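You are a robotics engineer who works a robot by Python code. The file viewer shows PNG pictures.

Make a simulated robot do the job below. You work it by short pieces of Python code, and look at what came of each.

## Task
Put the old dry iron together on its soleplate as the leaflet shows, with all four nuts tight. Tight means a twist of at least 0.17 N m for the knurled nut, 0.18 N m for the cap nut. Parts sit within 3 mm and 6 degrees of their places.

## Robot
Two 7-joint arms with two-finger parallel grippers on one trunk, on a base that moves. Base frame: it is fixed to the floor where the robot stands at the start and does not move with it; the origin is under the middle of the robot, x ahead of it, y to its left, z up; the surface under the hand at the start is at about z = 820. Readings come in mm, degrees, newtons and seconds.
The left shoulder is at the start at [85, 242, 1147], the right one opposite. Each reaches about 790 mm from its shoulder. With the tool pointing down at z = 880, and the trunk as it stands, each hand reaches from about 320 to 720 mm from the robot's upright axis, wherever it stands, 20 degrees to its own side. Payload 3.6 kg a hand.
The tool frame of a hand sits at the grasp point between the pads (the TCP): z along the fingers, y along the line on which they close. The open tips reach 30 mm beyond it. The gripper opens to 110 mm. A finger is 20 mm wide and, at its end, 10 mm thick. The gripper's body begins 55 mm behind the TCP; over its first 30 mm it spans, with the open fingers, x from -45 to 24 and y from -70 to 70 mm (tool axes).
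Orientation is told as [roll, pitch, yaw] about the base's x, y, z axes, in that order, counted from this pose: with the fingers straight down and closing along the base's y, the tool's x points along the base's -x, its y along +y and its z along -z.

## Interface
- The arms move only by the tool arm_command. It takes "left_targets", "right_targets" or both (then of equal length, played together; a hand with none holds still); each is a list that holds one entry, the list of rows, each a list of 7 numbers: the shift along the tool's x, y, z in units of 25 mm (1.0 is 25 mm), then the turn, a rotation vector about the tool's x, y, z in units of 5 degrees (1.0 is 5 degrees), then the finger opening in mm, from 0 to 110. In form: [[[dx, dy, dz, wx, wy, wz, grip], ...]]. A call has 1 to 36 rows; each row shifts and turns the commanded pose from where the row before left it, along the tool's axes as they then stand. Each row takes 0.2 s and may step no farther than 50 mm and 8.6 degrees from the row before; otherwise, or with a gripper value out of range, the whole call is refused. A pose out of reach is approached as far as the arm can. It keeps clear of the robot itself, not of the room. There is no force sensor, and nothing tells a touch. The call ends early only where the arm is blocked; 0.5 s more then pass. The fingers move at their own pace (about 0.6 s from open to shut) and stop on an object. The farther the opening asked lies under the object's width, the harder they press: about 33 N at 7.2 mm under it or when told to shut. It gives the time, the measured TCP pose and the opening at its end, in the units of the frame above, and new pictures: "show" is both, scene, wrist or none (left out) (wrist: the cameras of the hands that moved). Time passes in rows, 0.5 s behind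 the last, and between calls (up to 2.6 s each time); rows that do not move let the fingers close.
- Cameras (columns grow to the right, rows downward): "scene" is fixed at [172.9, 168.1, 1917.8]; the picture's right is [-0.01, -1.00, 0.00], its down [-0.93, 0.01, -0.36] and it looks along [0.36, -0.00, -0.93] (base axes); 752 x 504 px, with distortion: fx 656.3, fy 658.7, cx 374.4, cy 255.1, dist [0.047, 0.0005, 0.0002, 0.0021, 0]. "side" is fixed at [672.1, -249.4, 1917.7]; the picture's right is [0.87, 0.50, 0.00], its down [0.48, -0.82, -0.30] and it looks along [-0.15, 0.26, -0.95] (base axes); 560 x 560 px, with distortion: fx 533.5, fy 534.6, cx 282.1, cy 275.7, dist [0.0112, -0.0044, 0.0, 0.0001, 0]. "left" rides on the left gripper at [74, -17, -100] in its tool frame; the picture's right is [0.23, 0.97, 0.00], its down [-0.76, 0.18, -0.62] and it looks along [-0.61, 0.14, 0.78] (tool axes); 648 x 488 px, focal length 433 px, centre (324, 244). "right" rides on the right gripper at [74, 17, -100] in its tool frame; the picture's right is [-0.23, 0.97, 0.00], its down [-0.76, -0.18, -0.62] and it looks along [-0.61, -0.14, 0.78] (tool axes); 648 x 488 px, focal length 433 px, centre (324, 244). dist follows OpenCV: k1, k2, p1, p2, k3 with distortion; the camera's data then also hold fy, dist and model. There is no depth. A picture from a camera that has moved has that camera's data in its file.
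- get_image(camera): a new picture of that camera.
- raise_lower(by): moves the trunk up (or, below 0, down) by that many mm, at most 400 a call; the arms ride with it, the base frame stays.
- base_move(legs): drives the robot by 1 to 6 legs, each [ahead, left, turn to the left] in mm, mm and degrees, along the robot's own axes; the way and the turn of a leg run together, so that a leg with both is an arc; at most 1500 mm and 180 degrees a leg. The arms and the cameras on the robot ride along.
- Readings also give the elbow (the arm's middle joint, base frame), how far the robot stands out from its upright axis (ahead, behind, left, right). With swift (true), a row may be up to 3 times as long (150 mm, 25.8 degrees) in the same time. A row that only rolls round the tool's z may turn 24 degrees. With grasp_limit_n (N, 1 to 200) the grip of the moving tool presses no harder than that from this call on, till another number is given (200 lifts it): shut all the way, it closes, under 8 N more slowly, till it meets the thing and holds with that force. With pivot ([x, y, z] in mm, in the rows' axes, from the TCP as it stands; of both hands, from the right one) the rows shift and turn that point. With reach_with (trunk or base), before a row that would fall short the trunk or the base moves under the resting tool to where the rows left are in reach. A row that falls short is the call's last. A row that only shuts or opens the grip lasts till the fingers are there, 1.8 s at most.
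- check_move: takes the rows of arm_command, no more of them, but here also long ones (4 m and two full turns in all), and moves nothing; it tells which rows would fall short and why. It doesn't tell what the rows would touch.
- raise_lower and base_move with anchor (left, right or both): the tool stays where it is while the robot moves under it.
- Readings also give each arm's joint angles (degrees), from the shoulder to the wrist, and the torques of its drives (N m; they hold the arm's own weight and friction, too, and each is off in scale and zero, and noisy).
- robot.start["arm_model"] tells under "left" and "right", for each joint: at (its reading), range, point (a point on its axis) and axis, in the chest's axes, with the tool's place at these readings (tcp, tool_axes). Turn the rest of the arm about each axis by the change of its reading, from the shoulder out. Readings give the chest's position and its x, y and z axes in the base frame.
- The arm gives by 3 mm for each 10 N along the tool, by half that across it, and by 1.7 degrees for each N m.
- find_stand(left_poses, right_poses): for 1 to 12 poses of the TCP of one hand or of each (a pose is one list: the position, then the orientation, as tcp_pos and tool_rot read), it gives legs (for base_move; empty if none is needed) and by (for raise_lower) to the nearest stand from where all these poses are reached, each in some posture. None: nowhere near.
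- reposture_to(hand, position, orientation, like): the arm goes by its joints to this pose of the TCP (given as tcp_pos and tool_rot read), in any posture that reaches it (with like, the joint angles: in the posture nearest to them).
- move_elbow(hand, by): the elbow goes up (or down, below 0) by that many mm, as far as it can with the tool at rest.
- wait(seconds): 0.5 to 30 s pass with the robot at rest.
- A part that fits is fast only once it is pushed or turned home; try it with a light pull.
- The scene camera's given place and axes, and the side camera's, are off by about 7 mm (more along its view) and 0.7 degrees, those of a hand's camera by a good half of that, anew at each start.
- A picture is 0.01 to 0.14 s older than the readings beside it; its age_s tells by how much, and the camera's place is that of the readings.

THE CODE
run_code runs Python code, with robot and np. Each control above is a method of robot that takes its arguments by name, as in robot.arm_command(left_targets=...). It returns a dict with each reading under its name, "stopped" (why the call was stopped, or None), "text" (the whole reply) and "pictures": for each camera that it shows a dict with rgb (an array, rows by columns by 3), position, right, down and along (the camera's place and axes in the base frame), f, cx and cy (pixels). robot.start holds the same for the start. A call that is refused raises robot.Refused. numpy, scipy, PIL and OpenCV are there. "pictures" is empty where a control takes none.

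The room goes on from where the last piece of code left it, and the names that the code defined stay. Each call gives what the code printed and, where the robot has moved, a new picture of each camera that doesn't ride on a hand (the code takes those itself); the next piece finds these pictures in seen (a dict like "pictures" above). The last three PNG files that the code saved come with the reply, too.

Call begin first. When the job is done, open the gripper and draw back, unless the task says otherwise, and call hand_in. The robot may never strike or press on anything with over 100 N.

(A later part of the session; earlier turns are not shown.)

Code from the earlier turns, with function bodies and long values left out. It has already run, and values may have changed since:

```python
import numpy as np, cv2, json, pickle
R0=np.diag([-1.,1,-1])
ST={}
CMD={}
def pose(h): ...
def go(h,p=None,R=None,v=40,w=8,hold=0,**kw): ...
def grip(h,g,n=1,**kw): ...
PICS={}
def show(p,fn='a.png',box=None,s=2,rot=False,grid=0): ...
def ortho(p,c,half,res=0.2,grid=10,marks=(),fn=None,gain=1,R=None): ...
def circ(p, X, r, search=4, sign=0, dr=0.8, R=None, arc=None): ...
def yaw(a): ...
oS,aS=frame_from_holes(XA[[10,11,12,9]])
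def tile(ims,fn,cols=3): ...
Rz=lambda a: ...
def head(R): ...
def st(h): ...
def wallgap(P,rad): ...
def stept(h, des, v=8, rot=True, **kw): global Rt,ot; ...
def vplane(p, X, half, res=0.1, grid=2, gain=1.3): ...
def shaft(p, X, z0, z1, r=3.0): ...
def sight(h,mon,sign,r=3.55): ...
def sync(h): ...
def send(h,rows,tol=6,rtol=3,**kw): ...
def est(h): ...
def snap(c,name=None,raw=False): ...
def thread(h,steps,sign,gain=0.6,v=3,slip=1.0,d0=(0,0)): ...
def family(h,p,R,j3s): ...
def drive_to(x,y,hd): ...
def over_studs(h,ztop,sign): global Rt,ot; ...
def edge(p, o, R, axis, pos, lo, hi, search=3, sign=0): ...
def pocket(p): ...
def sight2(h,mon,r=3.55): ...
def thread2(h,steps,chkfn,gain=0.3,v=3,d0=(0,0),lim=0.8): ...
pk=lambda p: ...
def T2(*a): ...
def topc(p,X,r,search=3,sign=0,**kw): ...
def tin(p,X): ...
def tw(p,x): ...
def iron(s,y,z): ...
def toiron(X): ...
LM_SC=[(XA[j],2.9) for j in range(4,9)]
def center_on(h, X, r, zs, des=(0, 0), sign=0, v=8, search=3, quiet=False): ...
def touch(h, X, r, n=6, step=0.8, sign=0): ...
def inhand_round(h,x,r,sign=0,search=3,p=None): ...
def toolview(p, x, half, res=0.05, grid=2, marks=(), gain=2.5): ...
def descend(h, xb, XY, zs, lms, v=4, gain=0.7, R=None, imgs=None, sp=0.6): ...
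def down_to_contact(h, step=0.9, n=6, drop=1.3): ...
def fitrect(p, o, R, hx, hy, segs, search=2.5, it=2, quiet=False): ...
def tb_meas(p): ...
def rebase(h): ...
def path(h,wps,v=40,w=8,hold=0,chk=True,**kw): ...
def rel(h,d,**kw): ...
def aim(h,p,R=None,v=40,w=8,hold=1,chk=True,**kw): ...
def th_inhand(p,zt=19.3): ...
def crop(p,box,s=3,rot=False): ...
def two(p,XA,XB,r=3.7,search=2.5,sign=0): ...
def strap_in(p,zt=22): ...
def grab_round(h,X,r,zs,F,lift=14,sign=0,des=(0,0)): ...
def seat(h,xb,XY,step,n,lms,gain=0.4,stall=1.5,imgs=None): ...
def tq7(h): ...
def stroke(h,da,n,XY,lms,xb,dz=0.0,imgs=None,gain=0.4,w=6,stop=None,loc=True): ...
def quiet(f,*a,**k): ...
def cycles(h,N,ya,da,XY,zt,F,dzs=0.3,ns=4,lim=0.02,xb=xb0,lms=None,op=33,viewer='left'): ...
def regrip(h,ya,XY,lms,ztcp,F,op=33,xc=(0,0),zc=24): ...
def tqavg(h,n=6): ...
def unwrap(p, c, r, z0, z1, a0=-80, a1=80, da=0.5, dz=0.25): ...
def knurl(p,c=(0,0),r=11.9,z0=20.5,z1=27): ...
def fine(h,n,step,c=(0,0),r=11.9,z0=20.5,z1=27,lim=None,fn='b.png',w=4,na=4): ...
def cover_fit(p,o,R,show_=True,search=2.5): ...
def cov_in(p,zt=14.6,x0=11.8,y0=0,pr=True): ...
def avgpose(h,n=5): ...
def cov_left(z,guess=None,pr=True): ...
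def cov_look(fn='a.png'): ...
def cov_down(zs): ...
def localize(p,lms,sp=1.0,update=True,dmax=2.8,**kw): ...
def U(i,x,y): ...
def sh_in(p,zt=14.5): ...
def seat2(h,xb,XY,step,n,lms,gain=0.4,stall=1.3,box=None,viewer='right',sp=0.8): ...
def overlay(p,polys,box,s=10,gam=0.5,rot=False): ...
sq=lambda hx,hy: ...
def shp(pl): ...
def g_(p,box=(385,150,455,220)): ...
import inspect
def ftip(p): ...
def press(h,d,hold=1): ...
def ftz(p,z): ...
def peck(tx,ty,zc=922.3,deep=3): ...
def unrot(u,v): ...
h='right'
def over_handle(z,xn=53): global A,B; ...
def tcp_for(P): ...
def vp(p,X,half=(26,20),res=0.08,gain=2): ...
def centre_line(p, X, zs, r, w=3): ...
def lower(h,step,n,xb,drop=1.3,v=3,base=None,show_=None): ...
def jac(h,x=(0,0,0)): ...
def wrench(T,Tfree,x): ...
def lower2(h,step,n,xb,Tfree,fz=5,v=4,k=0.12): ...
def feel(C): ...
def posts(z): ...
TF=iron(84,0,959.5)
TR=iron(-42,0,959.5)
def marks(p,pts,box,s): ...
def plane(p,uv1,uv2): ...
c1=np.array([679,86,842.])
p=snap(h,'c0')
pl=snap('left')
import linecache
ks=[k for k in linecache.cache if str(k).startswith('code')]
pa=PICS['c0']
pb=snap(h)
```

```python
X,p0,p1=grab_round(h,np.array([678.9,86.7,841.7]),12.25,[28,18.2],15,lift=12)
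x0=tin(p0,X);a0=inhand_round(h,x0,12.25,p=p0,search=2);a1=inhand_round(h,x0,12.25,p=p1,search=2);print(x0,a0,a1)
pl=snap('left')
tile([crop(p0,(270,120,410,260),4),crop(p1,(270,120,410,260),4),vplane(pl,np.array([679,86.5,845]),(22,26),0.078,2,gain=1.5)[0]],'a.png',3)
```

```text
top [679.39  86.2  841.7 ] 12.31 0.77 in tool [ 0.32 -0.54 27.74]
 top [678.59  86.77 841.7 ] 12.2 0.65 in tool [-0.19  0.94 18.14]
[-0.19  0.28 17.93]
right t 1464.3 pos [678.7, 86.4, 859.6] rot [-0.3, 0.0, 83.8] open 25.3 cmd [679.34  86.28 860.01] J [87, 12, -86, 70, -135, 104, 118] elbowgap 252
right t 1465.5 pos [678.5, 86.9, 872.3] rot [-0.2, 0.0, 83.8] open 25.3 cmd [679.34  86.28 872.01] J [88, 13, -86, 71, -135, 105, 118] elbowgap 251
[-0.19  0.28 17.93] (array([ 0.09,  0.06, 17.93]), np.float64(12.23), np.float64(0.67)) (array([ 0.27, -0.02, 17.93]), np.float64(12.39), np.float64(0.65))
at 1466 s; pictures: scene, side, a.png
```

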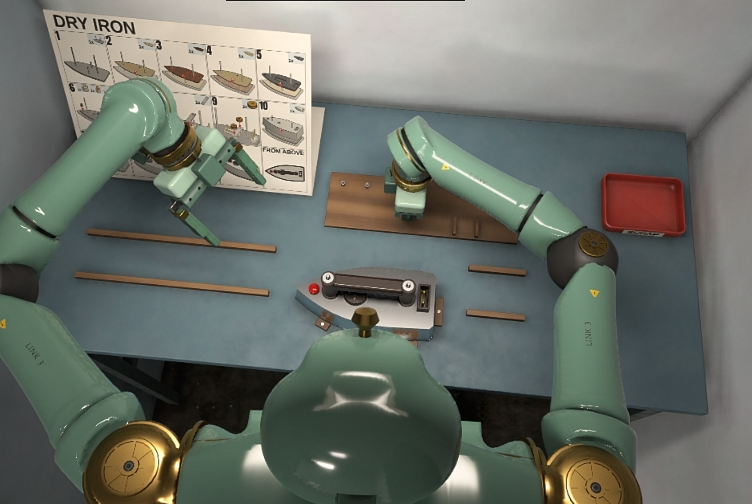

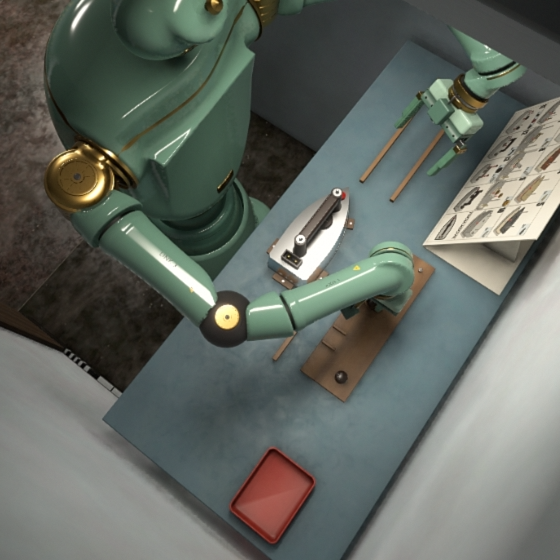

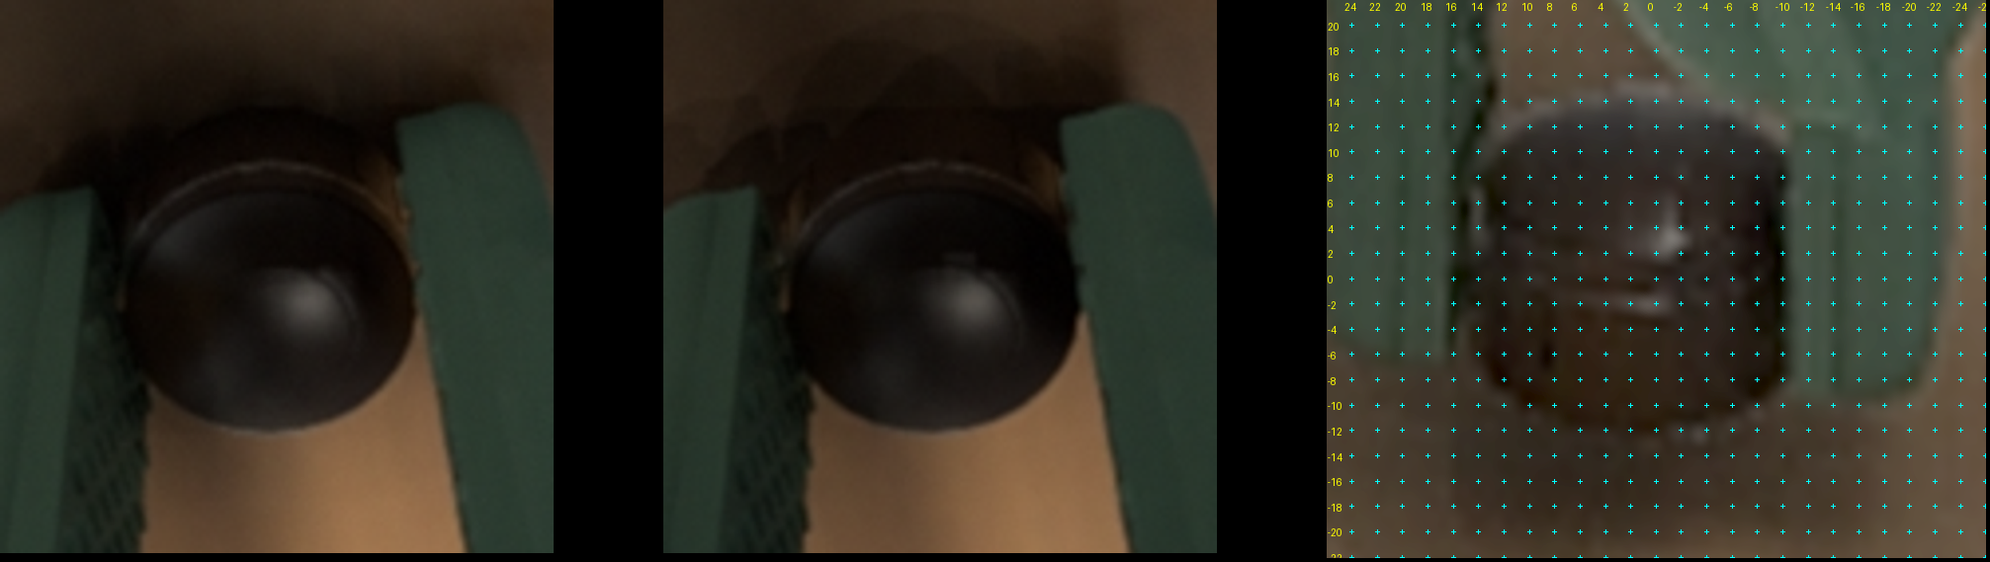

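```python
xc=np.array([0.15,0.0,31.3])
rel(h,[0,0,60],v=15,hold=0,chk=False)
aim(h,[620,130,1035],yaw(aS+45),v=30,w=8)
aim(h,[545,190,1035],yaw(aS+120),v=30,w=8)
aim(h,TF+[0,0,36]-yaw(aS+180)@xc,yaw(aS+180),v=20,w=8);st(h)
p=snap(h);print(inhand_round(h,np.array([0.1,0,17.93]),12.25,p=p,search=1.5))
Y,r_,q_=topc(p,TF,2.0,search=2.5);print(Y-TF,r_,q_,tin(p,Y))
Y2,r_,q_=topc(p,TF-[0,0,9],9,search=3);print(Y2-TF,r_,q_,tin(p,Y2))
tile([crop(p,(250,60,430,240),5),ortho(p,TF,16,0.04,2,gain=1.5)],'a.png',2);show(p,'b.png')
```

```text
right t 1473.1 pos [511.6, 222.3, 1026.6] rot [-0.3, 0.0, -96.2] open 25.3 cmd [ 512.99  221.8  1027.2 ] J [116, 1, -92, 96, -107, 104, -26] elbowgap 315
(array([-0.01, -0.21, 17.93]), np.float64(12.06), np.float64(0.65))
[ 0.   -0.58  0.  ] 2.35 0.62 [ 0.23  1.19 67.12]
[ 0.81  0.29 -9.  ] 8.88 0.88 [ 1.17  1.94 76.11]
at 1473 s; pictures: scene, side, a.png, b.png
```

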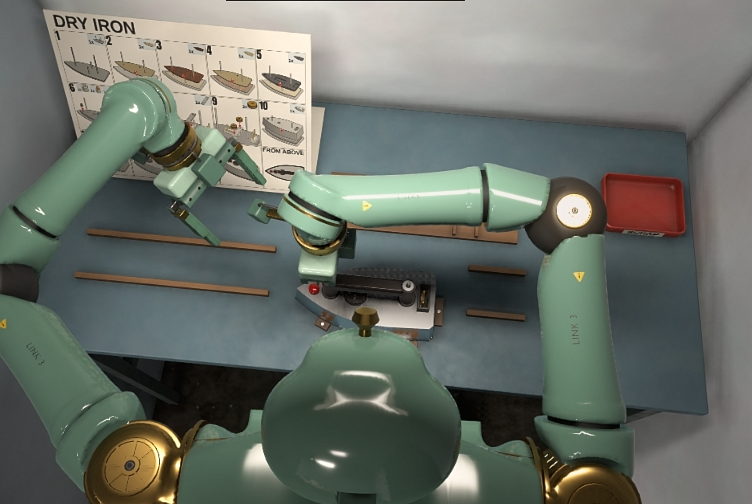

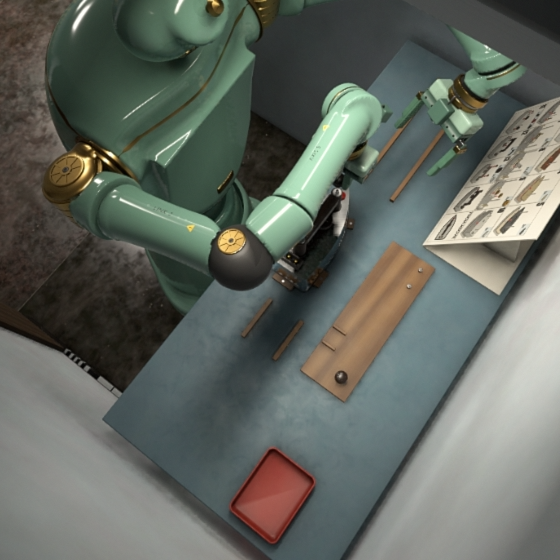

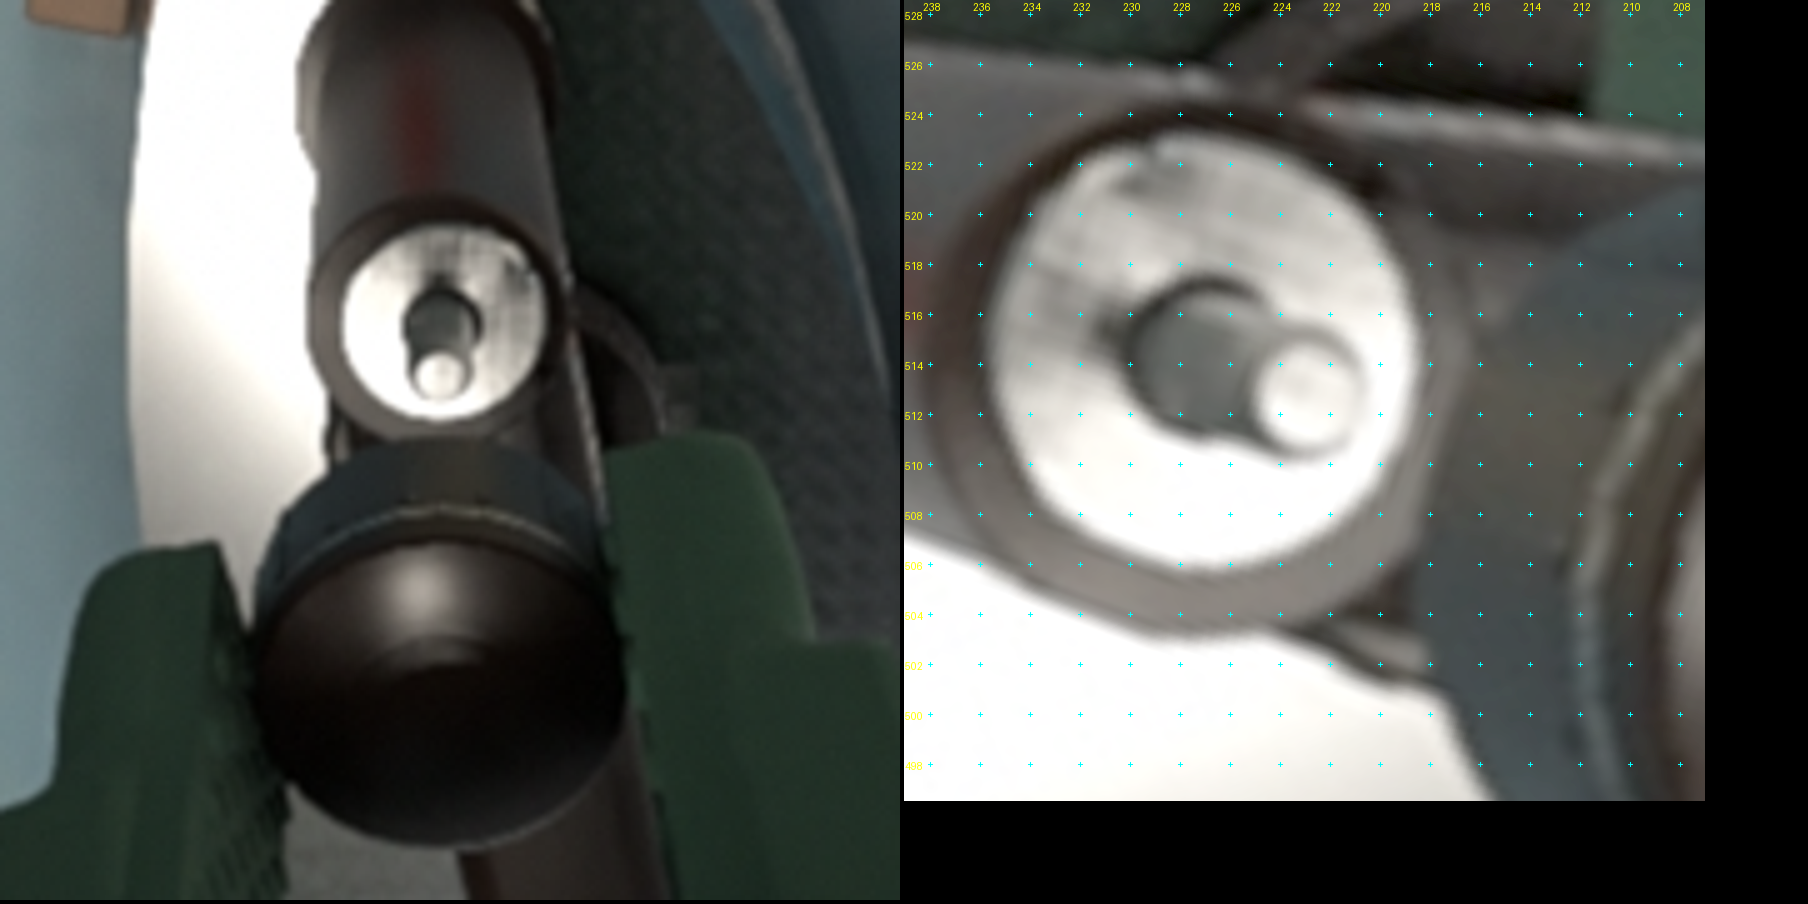

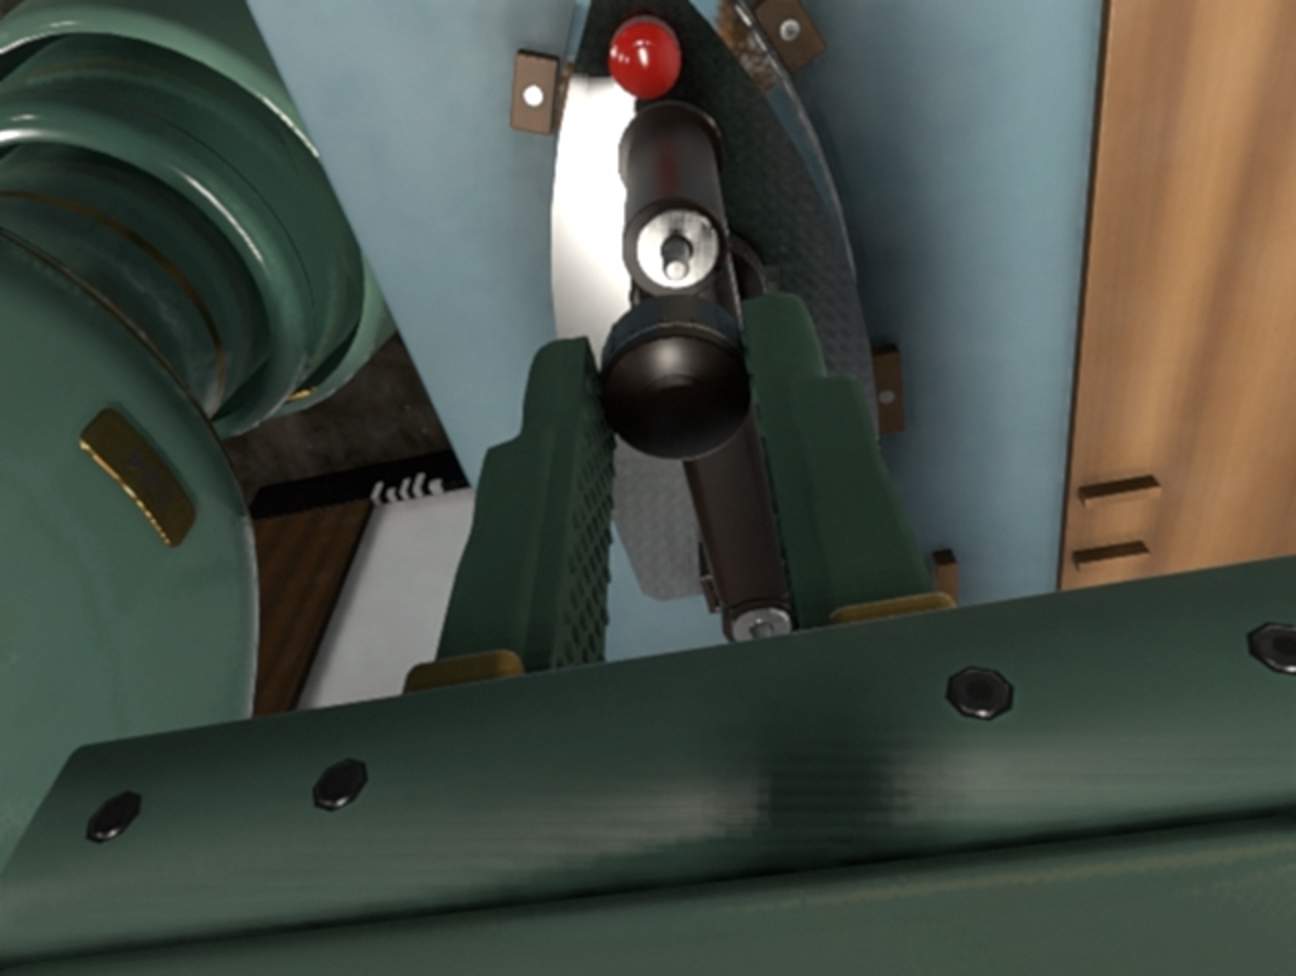

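```python
sh=np.array([512.8,223.0,959.5])-TF
LF=[]
for X,r in LM_SC[:3]:
    Y,rr,q=topc(p,X,r,search=2.5);print(Y-X,rr,q)
    if q>0.6: LF.append((Y-sh,r))
imgs=[]
descend(h,xc,TF,[985,972,965,962.5],LF,v=6,imgs=imgs)
p=imgs[-1];pl=snap('left')
print('stud',centre_line(pl,TF,np.arange(953,957,.5),2.75,1.2)[:2],'cap',centre_line(pl,TF,np.arange(960,964,.5),13,1.5)[:2])
tile([crop(p,(250,60,430,240),4),vplane(pl,TF,(18,24),0.05,2,gain=1.7)[0]],'a.png',2)
```

```text
[-0.28 -0.53  0.  ] 2.93 1.0
[-0.25 -0.49  0.  ] 3.02 1.0
[ 0.08 -1.16  0.  ] 3.02 0.85
 z 985.5 (asked 985.0) n3 xy off [ 0.14 -1.12] tq [12.63, 2.68, 5.95, -1.6]
 z 971.8 (asked 972.0) n2 xy off [0.04 0.54] tq [13.48, 1.42, 5.94, -1.61]
 z 964.7 (asked 965.0) n2 xy off [-0.2   0.07] tq [13.03, 2.26, 6.31, -0.97]
 z 962.4 (asked 962.5) n3 xy off [0.12 0.16] tq [12.44, 1.39, 6.0, -0.85]
stud (np.float64(1.07), np.float64(2.62)) cap (np.float64(1.35), np.float64(13.1))
at 1477 s; pictures: scene, side, a.png
```

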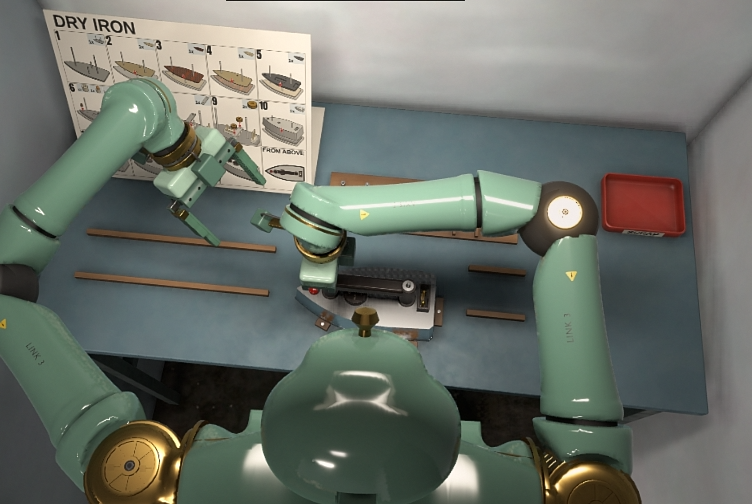

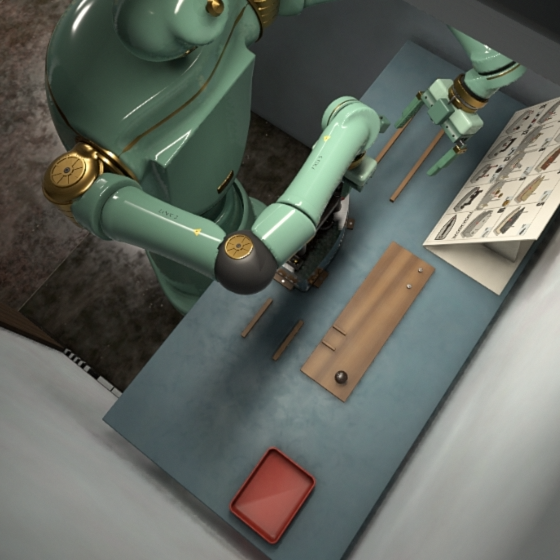

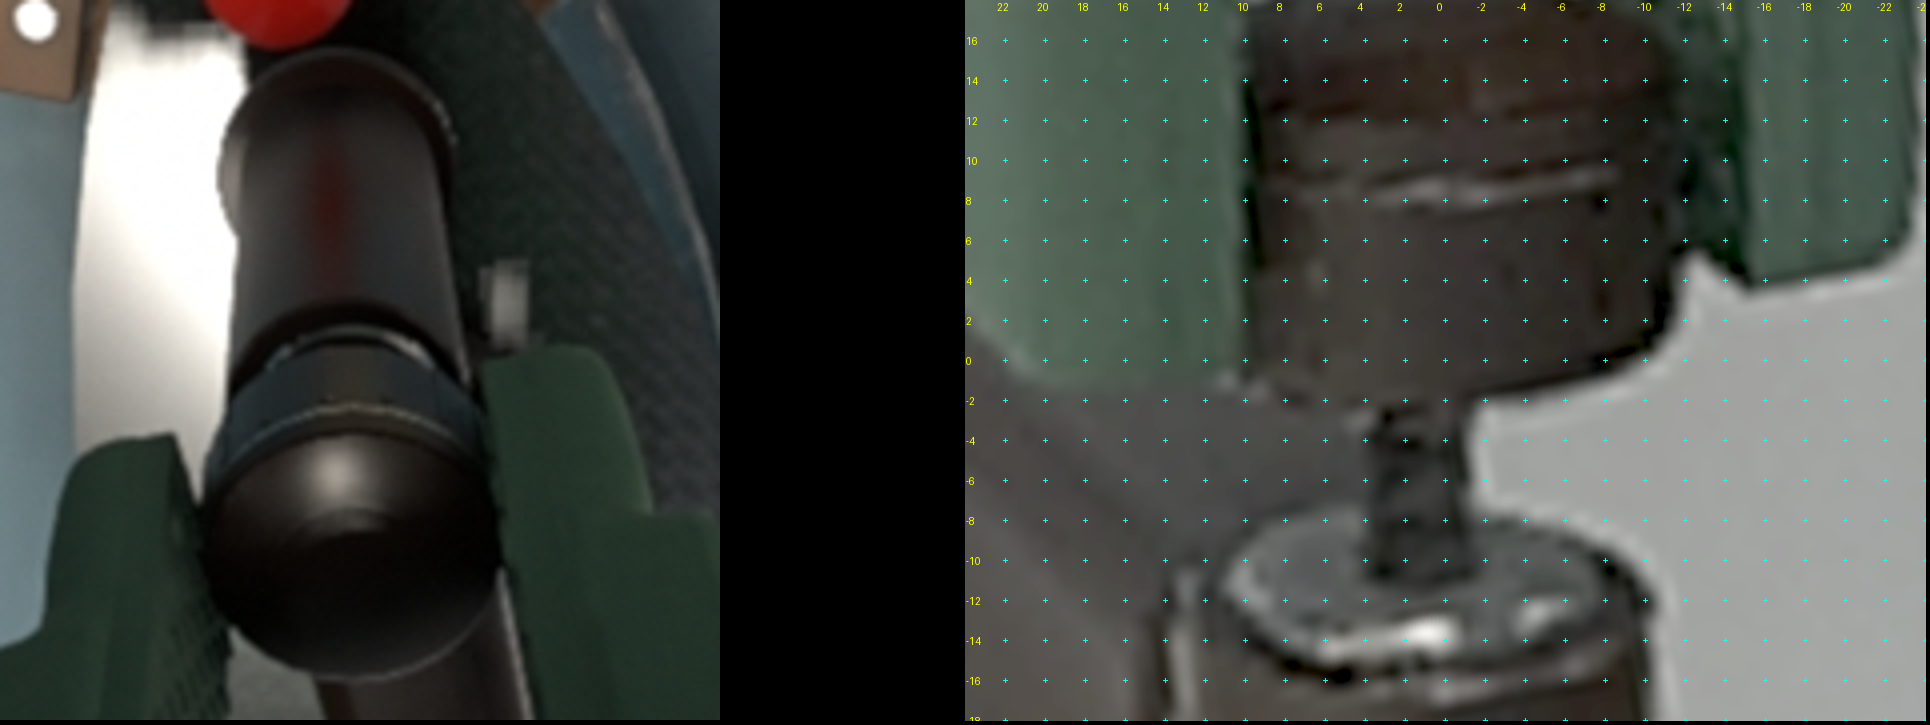

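```python
Tf2=np.array(ST[h+'_joint torques']);print(Tf2)
out=seat2(h,xc,TF,0.8,14,LF,stall=1.2,viewer='left')
print(ST[h+'_joint torques'])
tile([vplane(o[1],TF-[0,0,2],(14,20),0.085,2,gain=1.7)[0] for o in out[-4:]],'a.png',4)
```

```text
[12.44  1.39  6.   -0.85  0.   -0.16 -0.19]
 z 961.8 lag 0.2 n3 sy [-0.57  0.2 ] read 993.0 tq [12.0, 2.5, 6.01, -1.43]
 z 960.9 lag 0.1 n2 sy [-0.62  0.26] read 992.9 tq [12.32, 1.91, 5.85, -1.24]
 z 960.3 lag 0.3 n2 sy [-0.37 -0.28] read 992.1 tq [12.74, 1.5, 6.16, -0.71]
 z 959.6 lag 0.5 n2 sy [-0.23  0.1 ] read 991.9 tq [12.65, 1.18, 5.89, -1.1]
 z 958.3 lag -0.0 n3 sy [0.07 0.19] read 989.2 tq [12.71, 1.67, 6.66, -1.1]
 z 957.6 lag 0.1 n2 sy [-0.02  0.33] read 988.9 tq [12.35, 1.87, 6.28, -1.04]
 z 957.0 lag 0.3 n2 sy [-0.04 -0.14] read 988.0 tq [12.27, 1.73, 6.29, -0.75]
 z 956.9 lag 0.9 n3 sy [0.14 0.08] read 988.5 tq [12.35, 1.26, 6.14, -0.79]
 z 955.4 lag 0.3 n2 sy [-0.03  0.28] read 986.0 tq [12.73, 1.17, 6.11, -0.68]
 z 954.6 lag 0.3 n2 sy [-0.4   0.09] read 986.0 tq [13.07, 2.29, 6.4, -1.78]
 z 954.6 lag 1.1 n3 sy [-0.32  0.02] read 986.0 tq [12.74, 1.13, 6.29, -1.4]
 z 954.6 lag 1.8 n3 sy [-0.32 -0.04] read 986.0 tq [11.92, 0.49, 5.82, -1.96]
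[11.92, 0.49, 5.82, -1.96, -0.2, -0.79, -0.25]
at 1483 s; pictures: scene, side, a.png
```

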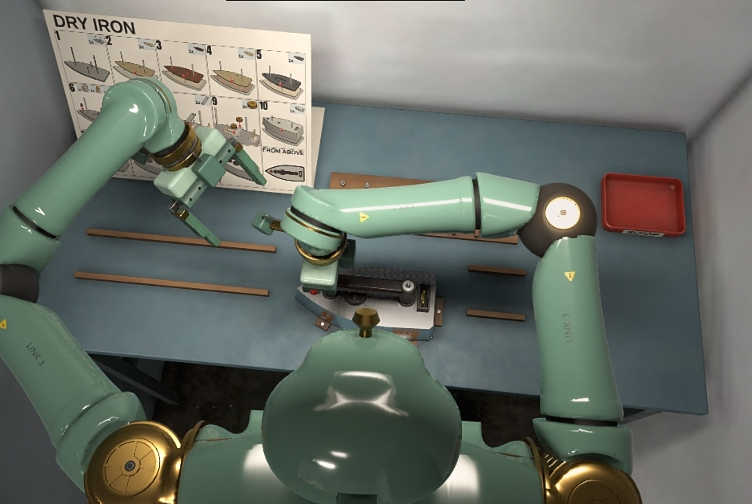

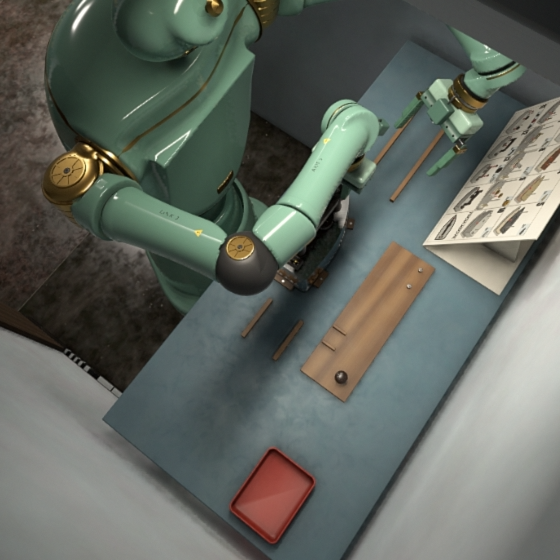

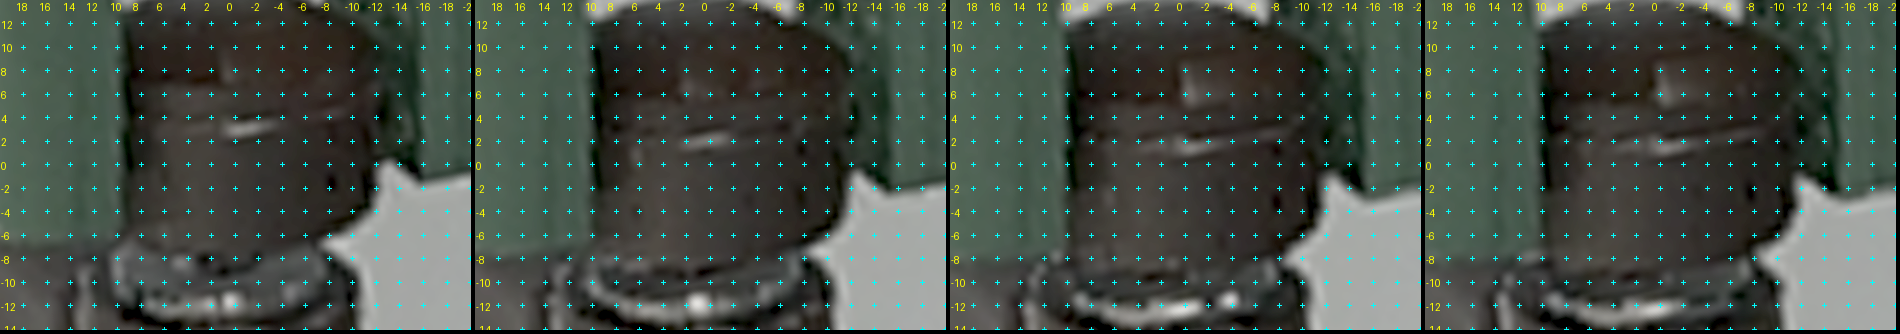

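```python
def side(h,x=xc,b=(0.02,-0.15)):
    T=np.array(ST[h+'_joint torques']);J=jac(h,x)
    return np.linalg.solve(J[:2,4:6].T,-(T[4:6]-b))
def ease(h,k=0.13,n=3,th=1.2):
    for i in range(n):
        F=side(h)
        if np.linalg.norm(F)<th: break
        go(h,CMD[h][0]+np.r_[np.clip(k*F,-0.6,0.6),0],v=3,hold=0,chk=False)
    return side(h)
def twist(h,da,n,dz,lim=0.0,k=0.1,w=8,pr=True):
    L=[]
    for i in range(n):
        F=side(h);d=np.clip(k*F,-0.5,0.5) if np.linalg.norm(F)>1.0 else np.zeros(2)
        go(h,CMD[h][0]+np.r_[d,dz/n],Rz(da/n)@CMD[h][1],v=5,w=w,hold=0,chk=False)
        t,M=pose(h);T=ST[h+'_joint torques'];F=side(h)
        L.append((head(CMD[h][1]@R0.T),(t+M@xc)[2],T[6],F[0],F[1]))
        if pr: print(' yaw %.0f J7 %.0f z %.1f (cmd %.1f)'%(L[-1][0],ST[h+'_joint angles'][6],L[-1][1],CMD[h][0][2]-31.3),'xy',np.round((t+M@xc)[:2]-TF[:2],1),'F',np.round(F,1),T,ST[h+'_opening'])
        if T[6]>lim: print(' TORQUE');break
    return np.array(L)
print(side(h));go(h,CMD[h][0]+[0,0,0.5],v=3,hold=0,chk=False);print(ease(h))
pl0=snap('left')
L=twist(h,-180,9,-0.5)
pl=snap('left')
tile([vplane(q,TF-[0,0,2],(16,22),0.06,2,gain=1.7)[0] for q in (pl0,pl)],'a.png',2)
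```

```text
[-0.89 -3.33]
[ 2.86 -1.17]
 yaw -116 J7 -3 z 954.6 (cmd 953.9) xy [1.9 0.7] F [ 1.6 -0.1] [10.27, 1.14, 5.42, -0.02, 0.37, -0.02, -0.25] 25.0
 yaw -136 J7 16 z 954.5 (cmd 953.8) xy [2.  0.6] F [ 1.4 -0.1] [10.79, 0.81, 5.09, -0.01, 0.32, -0.04, -0.27] 25.0
 yaw -156 J7 35 z 954.4 (cmd 953.8) xy [2.  0.5] F [ 3.6 -0. ] [11.16, 0.06, 5.42, 0.28, 0.82, 0.21, -0.22] 25.0
 yaw -176 J7 54 z 954.3 (cmd 953.7) xy [2.1 0.4] F [ 1.2 -0.3] [11.35, 0.22, 5.55, -0.04, 0.28, -0.08, -0.17] 25.0
 yaw 164 J7 72 z 954.2 (cmd 953.7) xy [2.  0.3] F [1.4 1.1] [12.56, -0.33, 5.41, 0.36, 0.34, 0.17, -0.18] 25.0
 yaw 144 J7 91 z 953.3 (cmd 953.6) xy [0.7 0.1] F [1.8 0.1] [12.39, -0.71, 5.88, -0.13, 0.41, 0.07, -0.22] 25.0
 yaw 124 J7 109 z 953.3 (cmd 953.6) xy [0.6 0. ] F [ 2.  -0.4] [11.78, -0.99, 6.45, -0.25, 0.45, 0.02, -0.21] 25.0
 yaw 104 J7 127 z 953.2 (cmd 953.5) xy [0.5 0.1] F [ 1.2 -1.4] [11.28, -0.98, 6.27, 0.72, 0.26, -0.21, -0.19] 25.0
 yaw 84 J7 145 z 953.1 (cmd 953.4) xy [0.5 0.1] F [ 0.2 -0.1] [11.7, -0.22, 4.47, 0.48, 0.07, -0.13, -0.12] 25.0
at 1494 s; pictures: scene, side, a.png
```

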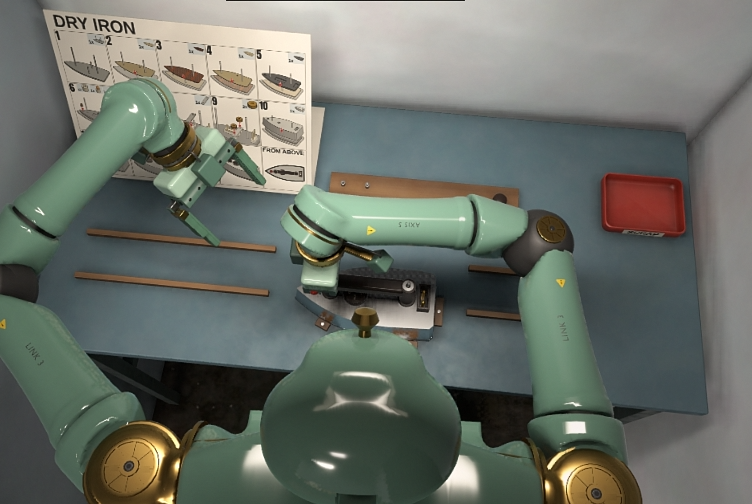

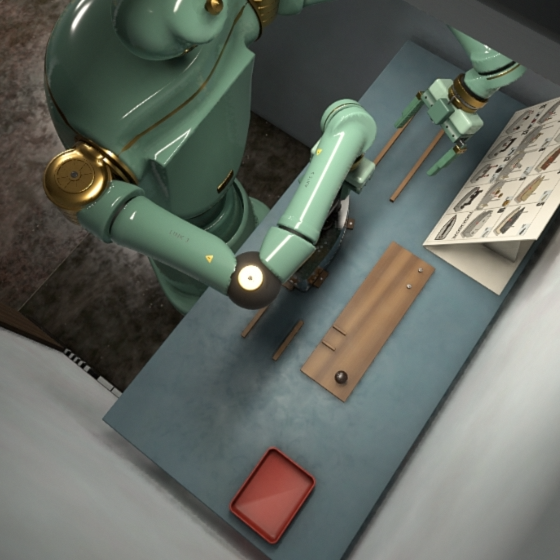

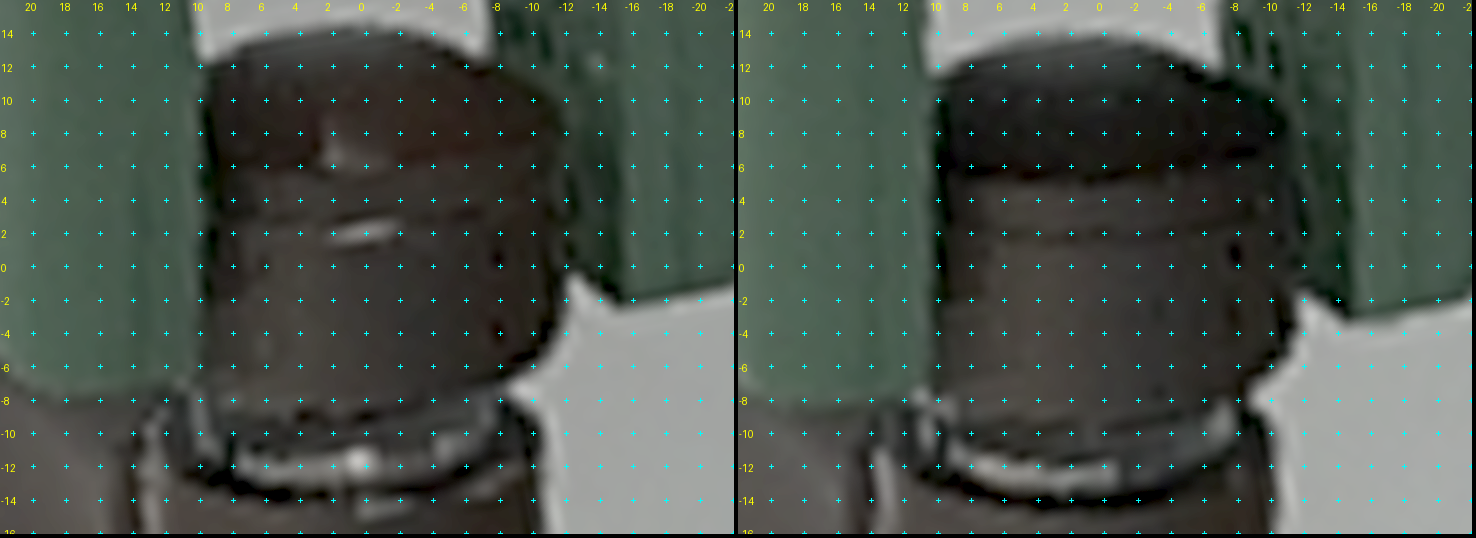

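```python
def wind(h,da,op=36):
    grip(h,op,1,tol=10)
    n=int(np.ceil(abs(da)/100))
    for i in range(n): go(h,CMD[h][0],Rz(da/n)@CMD[h][1],w=8,hold=0,chk=True)
def recentre(h,zrim=17.9,n=3):
    for k in range(n):
        p=snap(h);a,rr,q=inhand_round(h,np.array([0.1,0,zrim]),12.25,p=p,search=2)
        e=a[:2]-[0.1,0]
        if q<0.55 or np.abs(e).max()<0.35: break
        go(h,CMD[h][0]+0.7*(p['tcp'][1]@np.r_[e,0])*[1,1,0],v=3,hold=0,chk=False)
    print(' centred',np.round(a,2),rr,q);return p
wind(h,280);st(h)
p=recentre(h);pl0=snap('left')
grip(h,0,1,grasp_limit_n=15);print(side(h),ST[h+'_joint torques'])
L=twist(h,-280,10,-0.75)
pl=snap('left')
tile([crop(p,(270,120,410,260),4)]+[vplane(q,TF-[0,0,2],(16,22),0.06,2,gain=1.7)[0] for q in (pl,)],'a.png',2)
```

```text
right t 1502.7 pos [515.6, 222.3, 983.3] rot [0.0, -0.2, 3.9] open 36.1 cmd [515.47 222.39 984.75] J [116, 0, -101, 97, -103, 92, -121] elbowgap 319
 centred [ 0.1   0.04 17.9 ] 12.46 0.6
[ 1.73 -1.1 ] [12.44, 1.93, 7.19, -1.1, 0.39, -0.19, -0.25]
 yaw -24 J7 -93 z 952.8 (cmd 953.4) xy [ 0.8 -1. ] F [-0.5 -0.7] [14.14, 2.89, 7.42, -2.05, -0.1, -0.31, -0.29] 25.0
 yaw -52 J7 -65 z 952.8 (cmd 953.3) xy [ 0.8 -1.2] F [-0.5 -0.2] [14.08, 2.33, 7.7, -2.31, -0.08, -0.22, -0.14] 25.0
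 yaw -80 J7 -38 z 952.7 (cmd 953.2) xy [ 0.6 -1.3] F [-2.3 -0.3] [14.46, 3.36, 7.77, -1.85, -0.48, -0.41, -0.14] 25.0
 yaw -108 J7 -11 z 952.7 (cmd 953.1) xy [ 0.3 -1.2] F [-2.2 -2.2] [14.71, 2.08, 7.84, -1.64, -0.49, -0.72, -0.21] 25.1
 yaw -136 J7 16 z 952.4 (cmd 953.1) xy [-0.5 -0.4] F [ 0.8 -0.3] [14.88, 1.25, 8.52, -1.47, 0.2, -0.12, -0.25] 25.0
 yaw -164 J7 43 z 952.5 (cmd 953.0) xy [-0.6 -0.2] F [ 0.3 -0.5] [15.62, 0.91, 8.41, -0.55, 0.07, -0.2, -0.29] 25.1
 yaw 168 J7 69 z 952.6 (cmd 952.9) xy [-0.4 -0.1] F [-2.2  2.6] [14.91, 2.28, 8.38, -0.63, -0.44, 0.03, -0.24] 25.1
 yaw 140 J7 95 z 952.5 (cmd 952.8) xy [-0.2 -0. ] F [0.2 2.7] [14.77, 1.53, 8.47, 0.18, 0.09, 0.29, -0.2] 25.0
 yaw 112 J7 120 z 952.5 (cmd 952.8) xy [-0.1  0.1] F [0.6 3.4] [14.64, 0.35, 8.29, 0.55, 0.2, 0.43, -0.15] 25.0
 yaw 84 J7 145 z 952.9 (cmd 952.7) xy [1.3 0.9] F [-0.1  0.6] [14.4, -0.82, 8.52, 0.6, 0.0, -0.08, -0.14] 25.0
at 1517 s; pictures: scene, side, a.png
```

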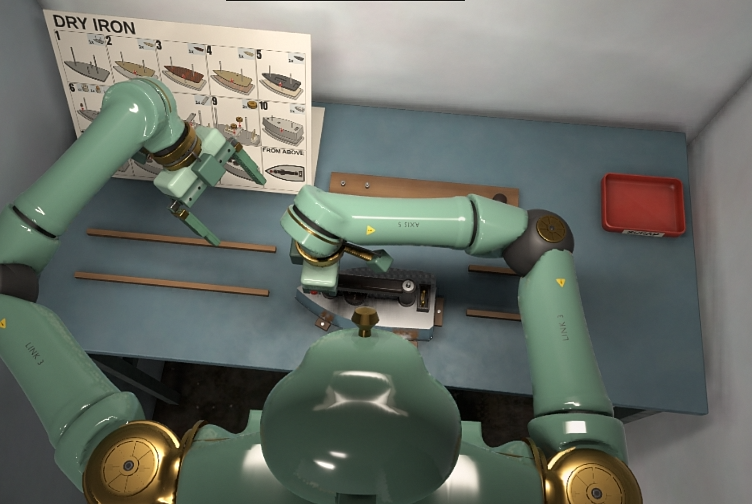

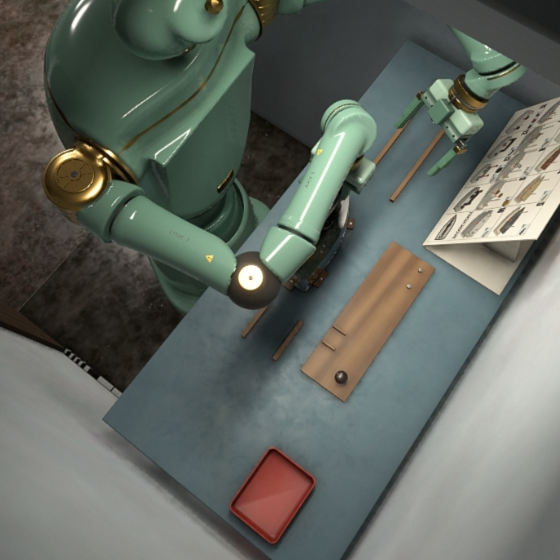

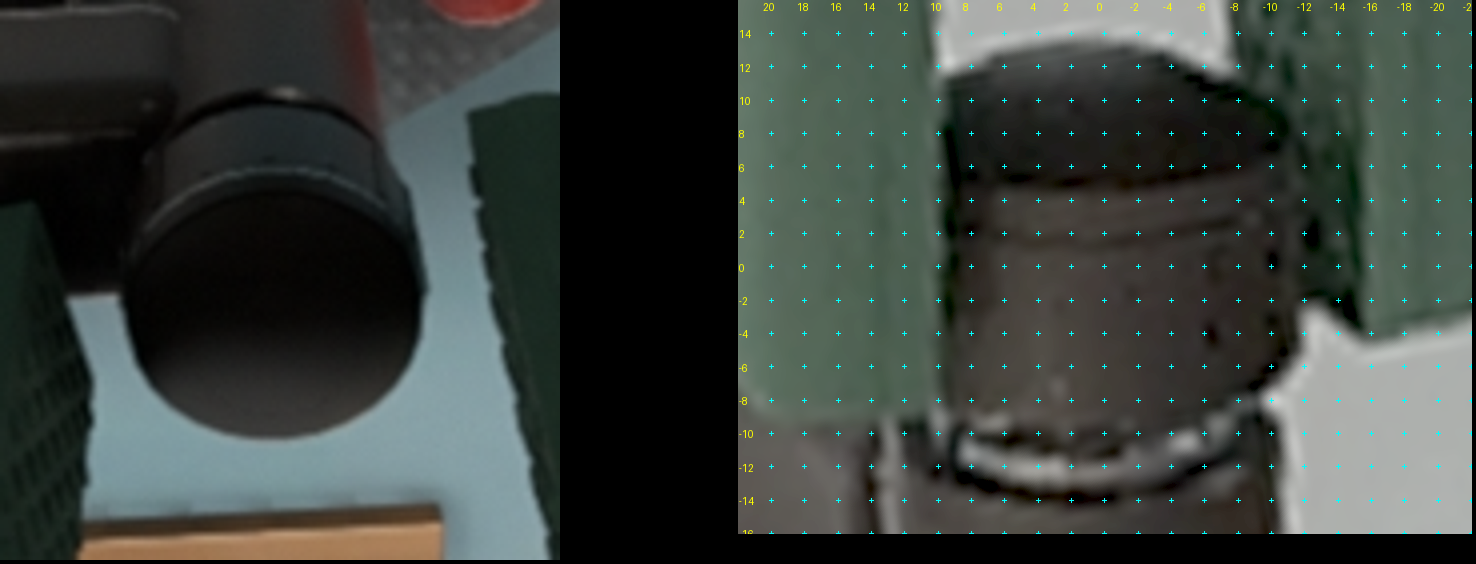

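```python
TB=[12.6,6.2];TT=TF
def fz(h):
    T=ST[h+'_joint torques'];return -((T[0]-TB[0])/0.33+(T[2]-TB[1])/0.31)/2
def twist(h,da,n,dz,lim=0.0,k=0.1,w=8,pr=True,zmin=980.8):
    L=[]
    for i in range(n):
        F=side(h);d=np.clip(k*F,-0.5,0.5) if np.linalg.norm(F)>1.0 else np.zeros(2)
        e=fz(h)-1.5;dzz=dz/n+(np.clip(0.08*e,-0.4,0.4) if abs(e)>2 else 0)
        C=CMD[h][0]+np.r_[d,dzz];C[2]=max(C[2],zmin)
        go(h,C,Rz(da/n)@CMD[h][1],v=5,w=w,hold=0,chk=False)
        t,M=pose(h);T=ST[h+'_joint torques'];F=side(h)
        L.append((head(CMD[h][1]@R0.T),(t+M@xc)[2],T[6],F[0],F[1],fz(h)))
        if pr: print(' yaw %.0f J7 %.0f z %.1f (cmd %.1f)'%(L[-1][0],ST[h+'_joint angles'][6],L[-1][1],CMD[h][0][2]-31.3),'xy',np.round((t+M@xc)[:2]-TT[:2],1),'F',np.round(np.r_[F,fz(h)],1),'tq7',T[6],ST[h+'_opening'])
        if T[6]>lim: print(' TORQUE');break
    return np.array(L)
def round_(h,F=15,da=280,n=10,lim=0.0,pr=False):
    ya=head(CMD[h][1]@R0.T)%360;back=(364-ya) if ya>60 else (4-ya)
    wind(h,back);p=recentre(h)
    grip(h,0,1,grasp_limit_n=F)
    L=twist(h,-da,n,-da/360,lim=lim,pr=pr)
    print('z',np.round(L[[0,-1],1],1),'cmd %.1f'%(CMD[h][0][2]-31.3),'tq7',L[:,2],'mean %.2f'%L[:,2].mean(),'Fz',np.round(L[:,5]),'Fxy max %.1f'%np.abs(L[:,3:5]).max())
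    return L,snap('left')
ims=[]
for k in range(2):
    L,pl=round_(h);ims.append(vplane(pl,TF-[0,0,2],(16,22),0.06,2,gain=1.7)[0])
    if L[-1,2]>0: break
tile(ims,'a.png',2)
```

```text
centred [ 0.01  0.14 17.9 ] 12.36 0.62
z [953.7 952.6] cmd 951.2 tq7 [-0.25 -0.19 -0.23 -0.37 -0.28 -0.09 -0.21 -0.18 -0.22 -0.21] mean -0.22 Fz [-0.  0. -2. -2.  1.  1.  2. -1. -0.  1.] Fxy max 3.3
 centred [ 0.24 -0.41 17.9 ] 12.52 0.62
z [951.  949.1] cmd 949.7 tq7 [-0.16 -0.06 -0.24 -0.25 -0.18 -0.26 -0.2  -0.16 -0.2  -0.23] mean -0.19 Fz [ 2. -2.  2. -2.  0.  1.  0.  1. -0.  3.] Fxy max 2.4
at 1562 s; pictures: scene, side, a.png
```

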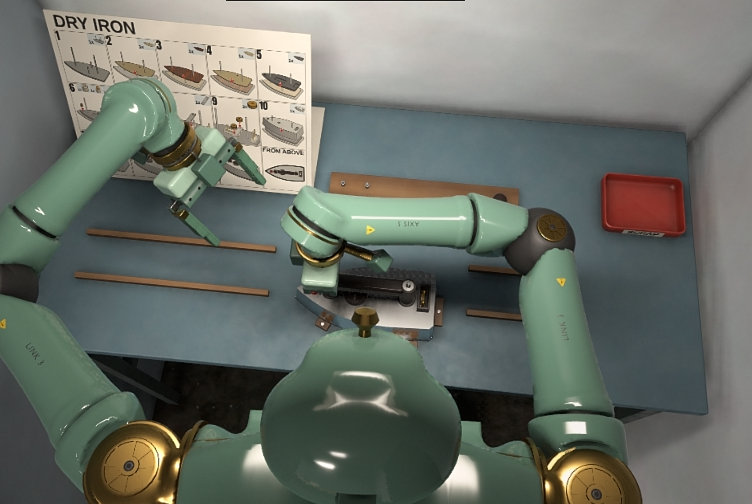

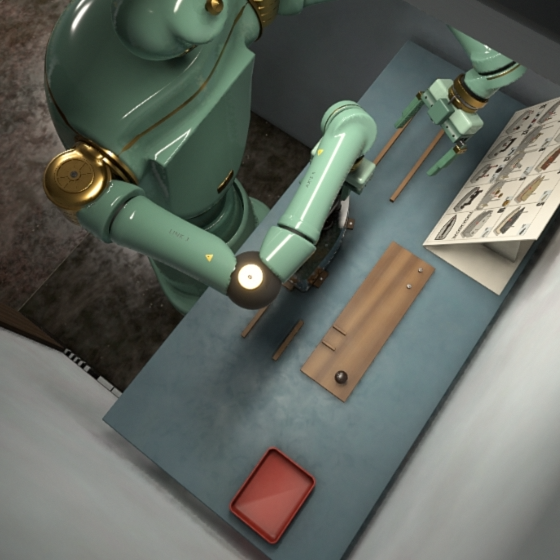

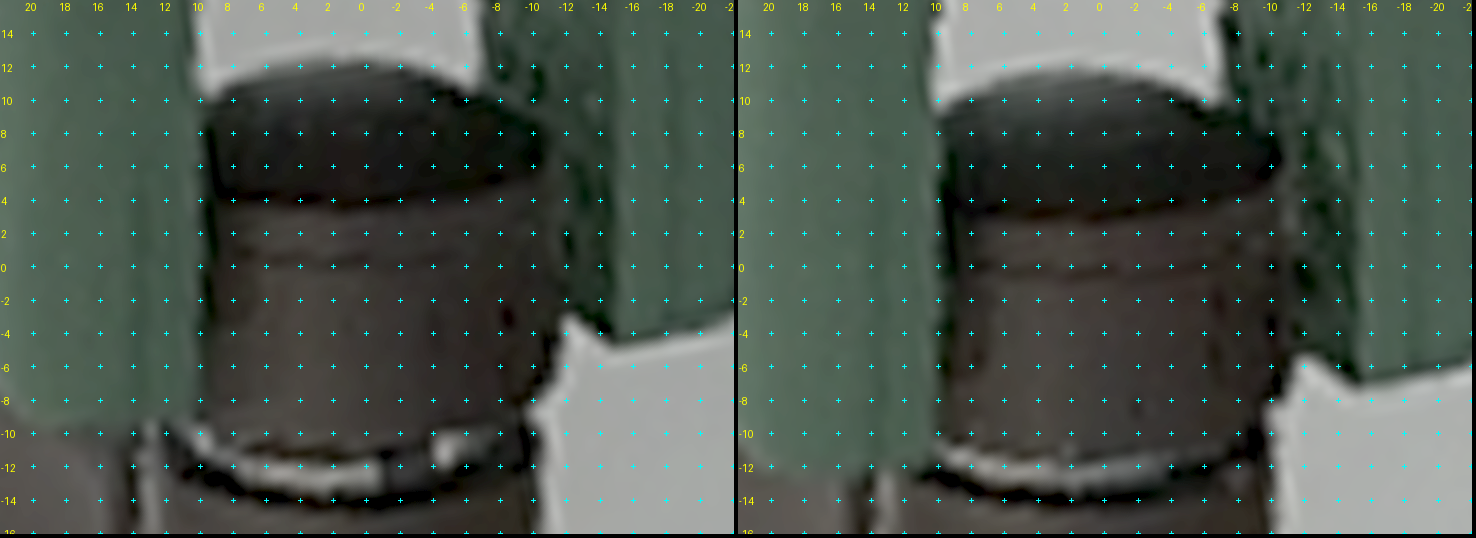

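```python
def round_(h,zb,F=15,da=280,n=10,lim=0.0,pr=False):
    ya=head(CMD[h][1]@R0.T)%360;back=(364-ya) if ya>60 else (4-ya)
    grip(h,36,1,tol=10);go(h,np.r_[CMD[h][0][:2],zb+31.3],v=3,hold=0,chk=False)
    wind(h,back);p=recentre(h)
    grip(h,0,1,grasp_limit_n=F)
    L=twist(h,-da,n,-da/360,lim=lim,pr=pr)
    print('z',np.round(L[[0,-1],1],1),'cmd %.1f'%(CMD[h][0][2]-31.3),'tq7',L[:,2],'mean %.2f'%L[:,2].mean(),'Fz',np.round(L[:,5]),'Fxy max %.1f'%np.abs(L[:,3:5]).max())
    return L,snap('left')
ims=[]
for zb in (952.2,951.5):
    L,pl=round_(h,zb,n=14);ims.append(vplane(pl,TF-[0,0,2],(16,22),0.06,2,gain=1.7)[0])
    if L[-1,2]>0: break
tile(ims,'a.png',2)
```

```text
centred [-0.19  0.2  17.9 ] 12.36 0.62
z [951.7 951.1] cmd 950.7 tq7 [-0.16 -0.16 -0.26 -0.16 -0.19 -0.15 -0.2  -0.23 -0.17 -0.33 -0.19 -0.19 -0.1  -0.29] mean -0.20 Fz [-0.  3. -0.  0.  2.  1. -1. -0. -1.  1.  0.  1. -3. -0.] Fxy max 2.5
 centred [ 0.31  0.5  17.9 ] 12.22 0.67
 TORQUE
z [952.3 952.6] cmd 950.7 tq7 [-0.18 -0.16 -0.14 -0.08 -0.12 -0.1  -0.17  0.03] mean -0.12 Fz [-1.  2.  2.  2.  0.  2. -1. -0.] Fxy max 3.8
at 1606 s; pictures: scene, side, a.png
```

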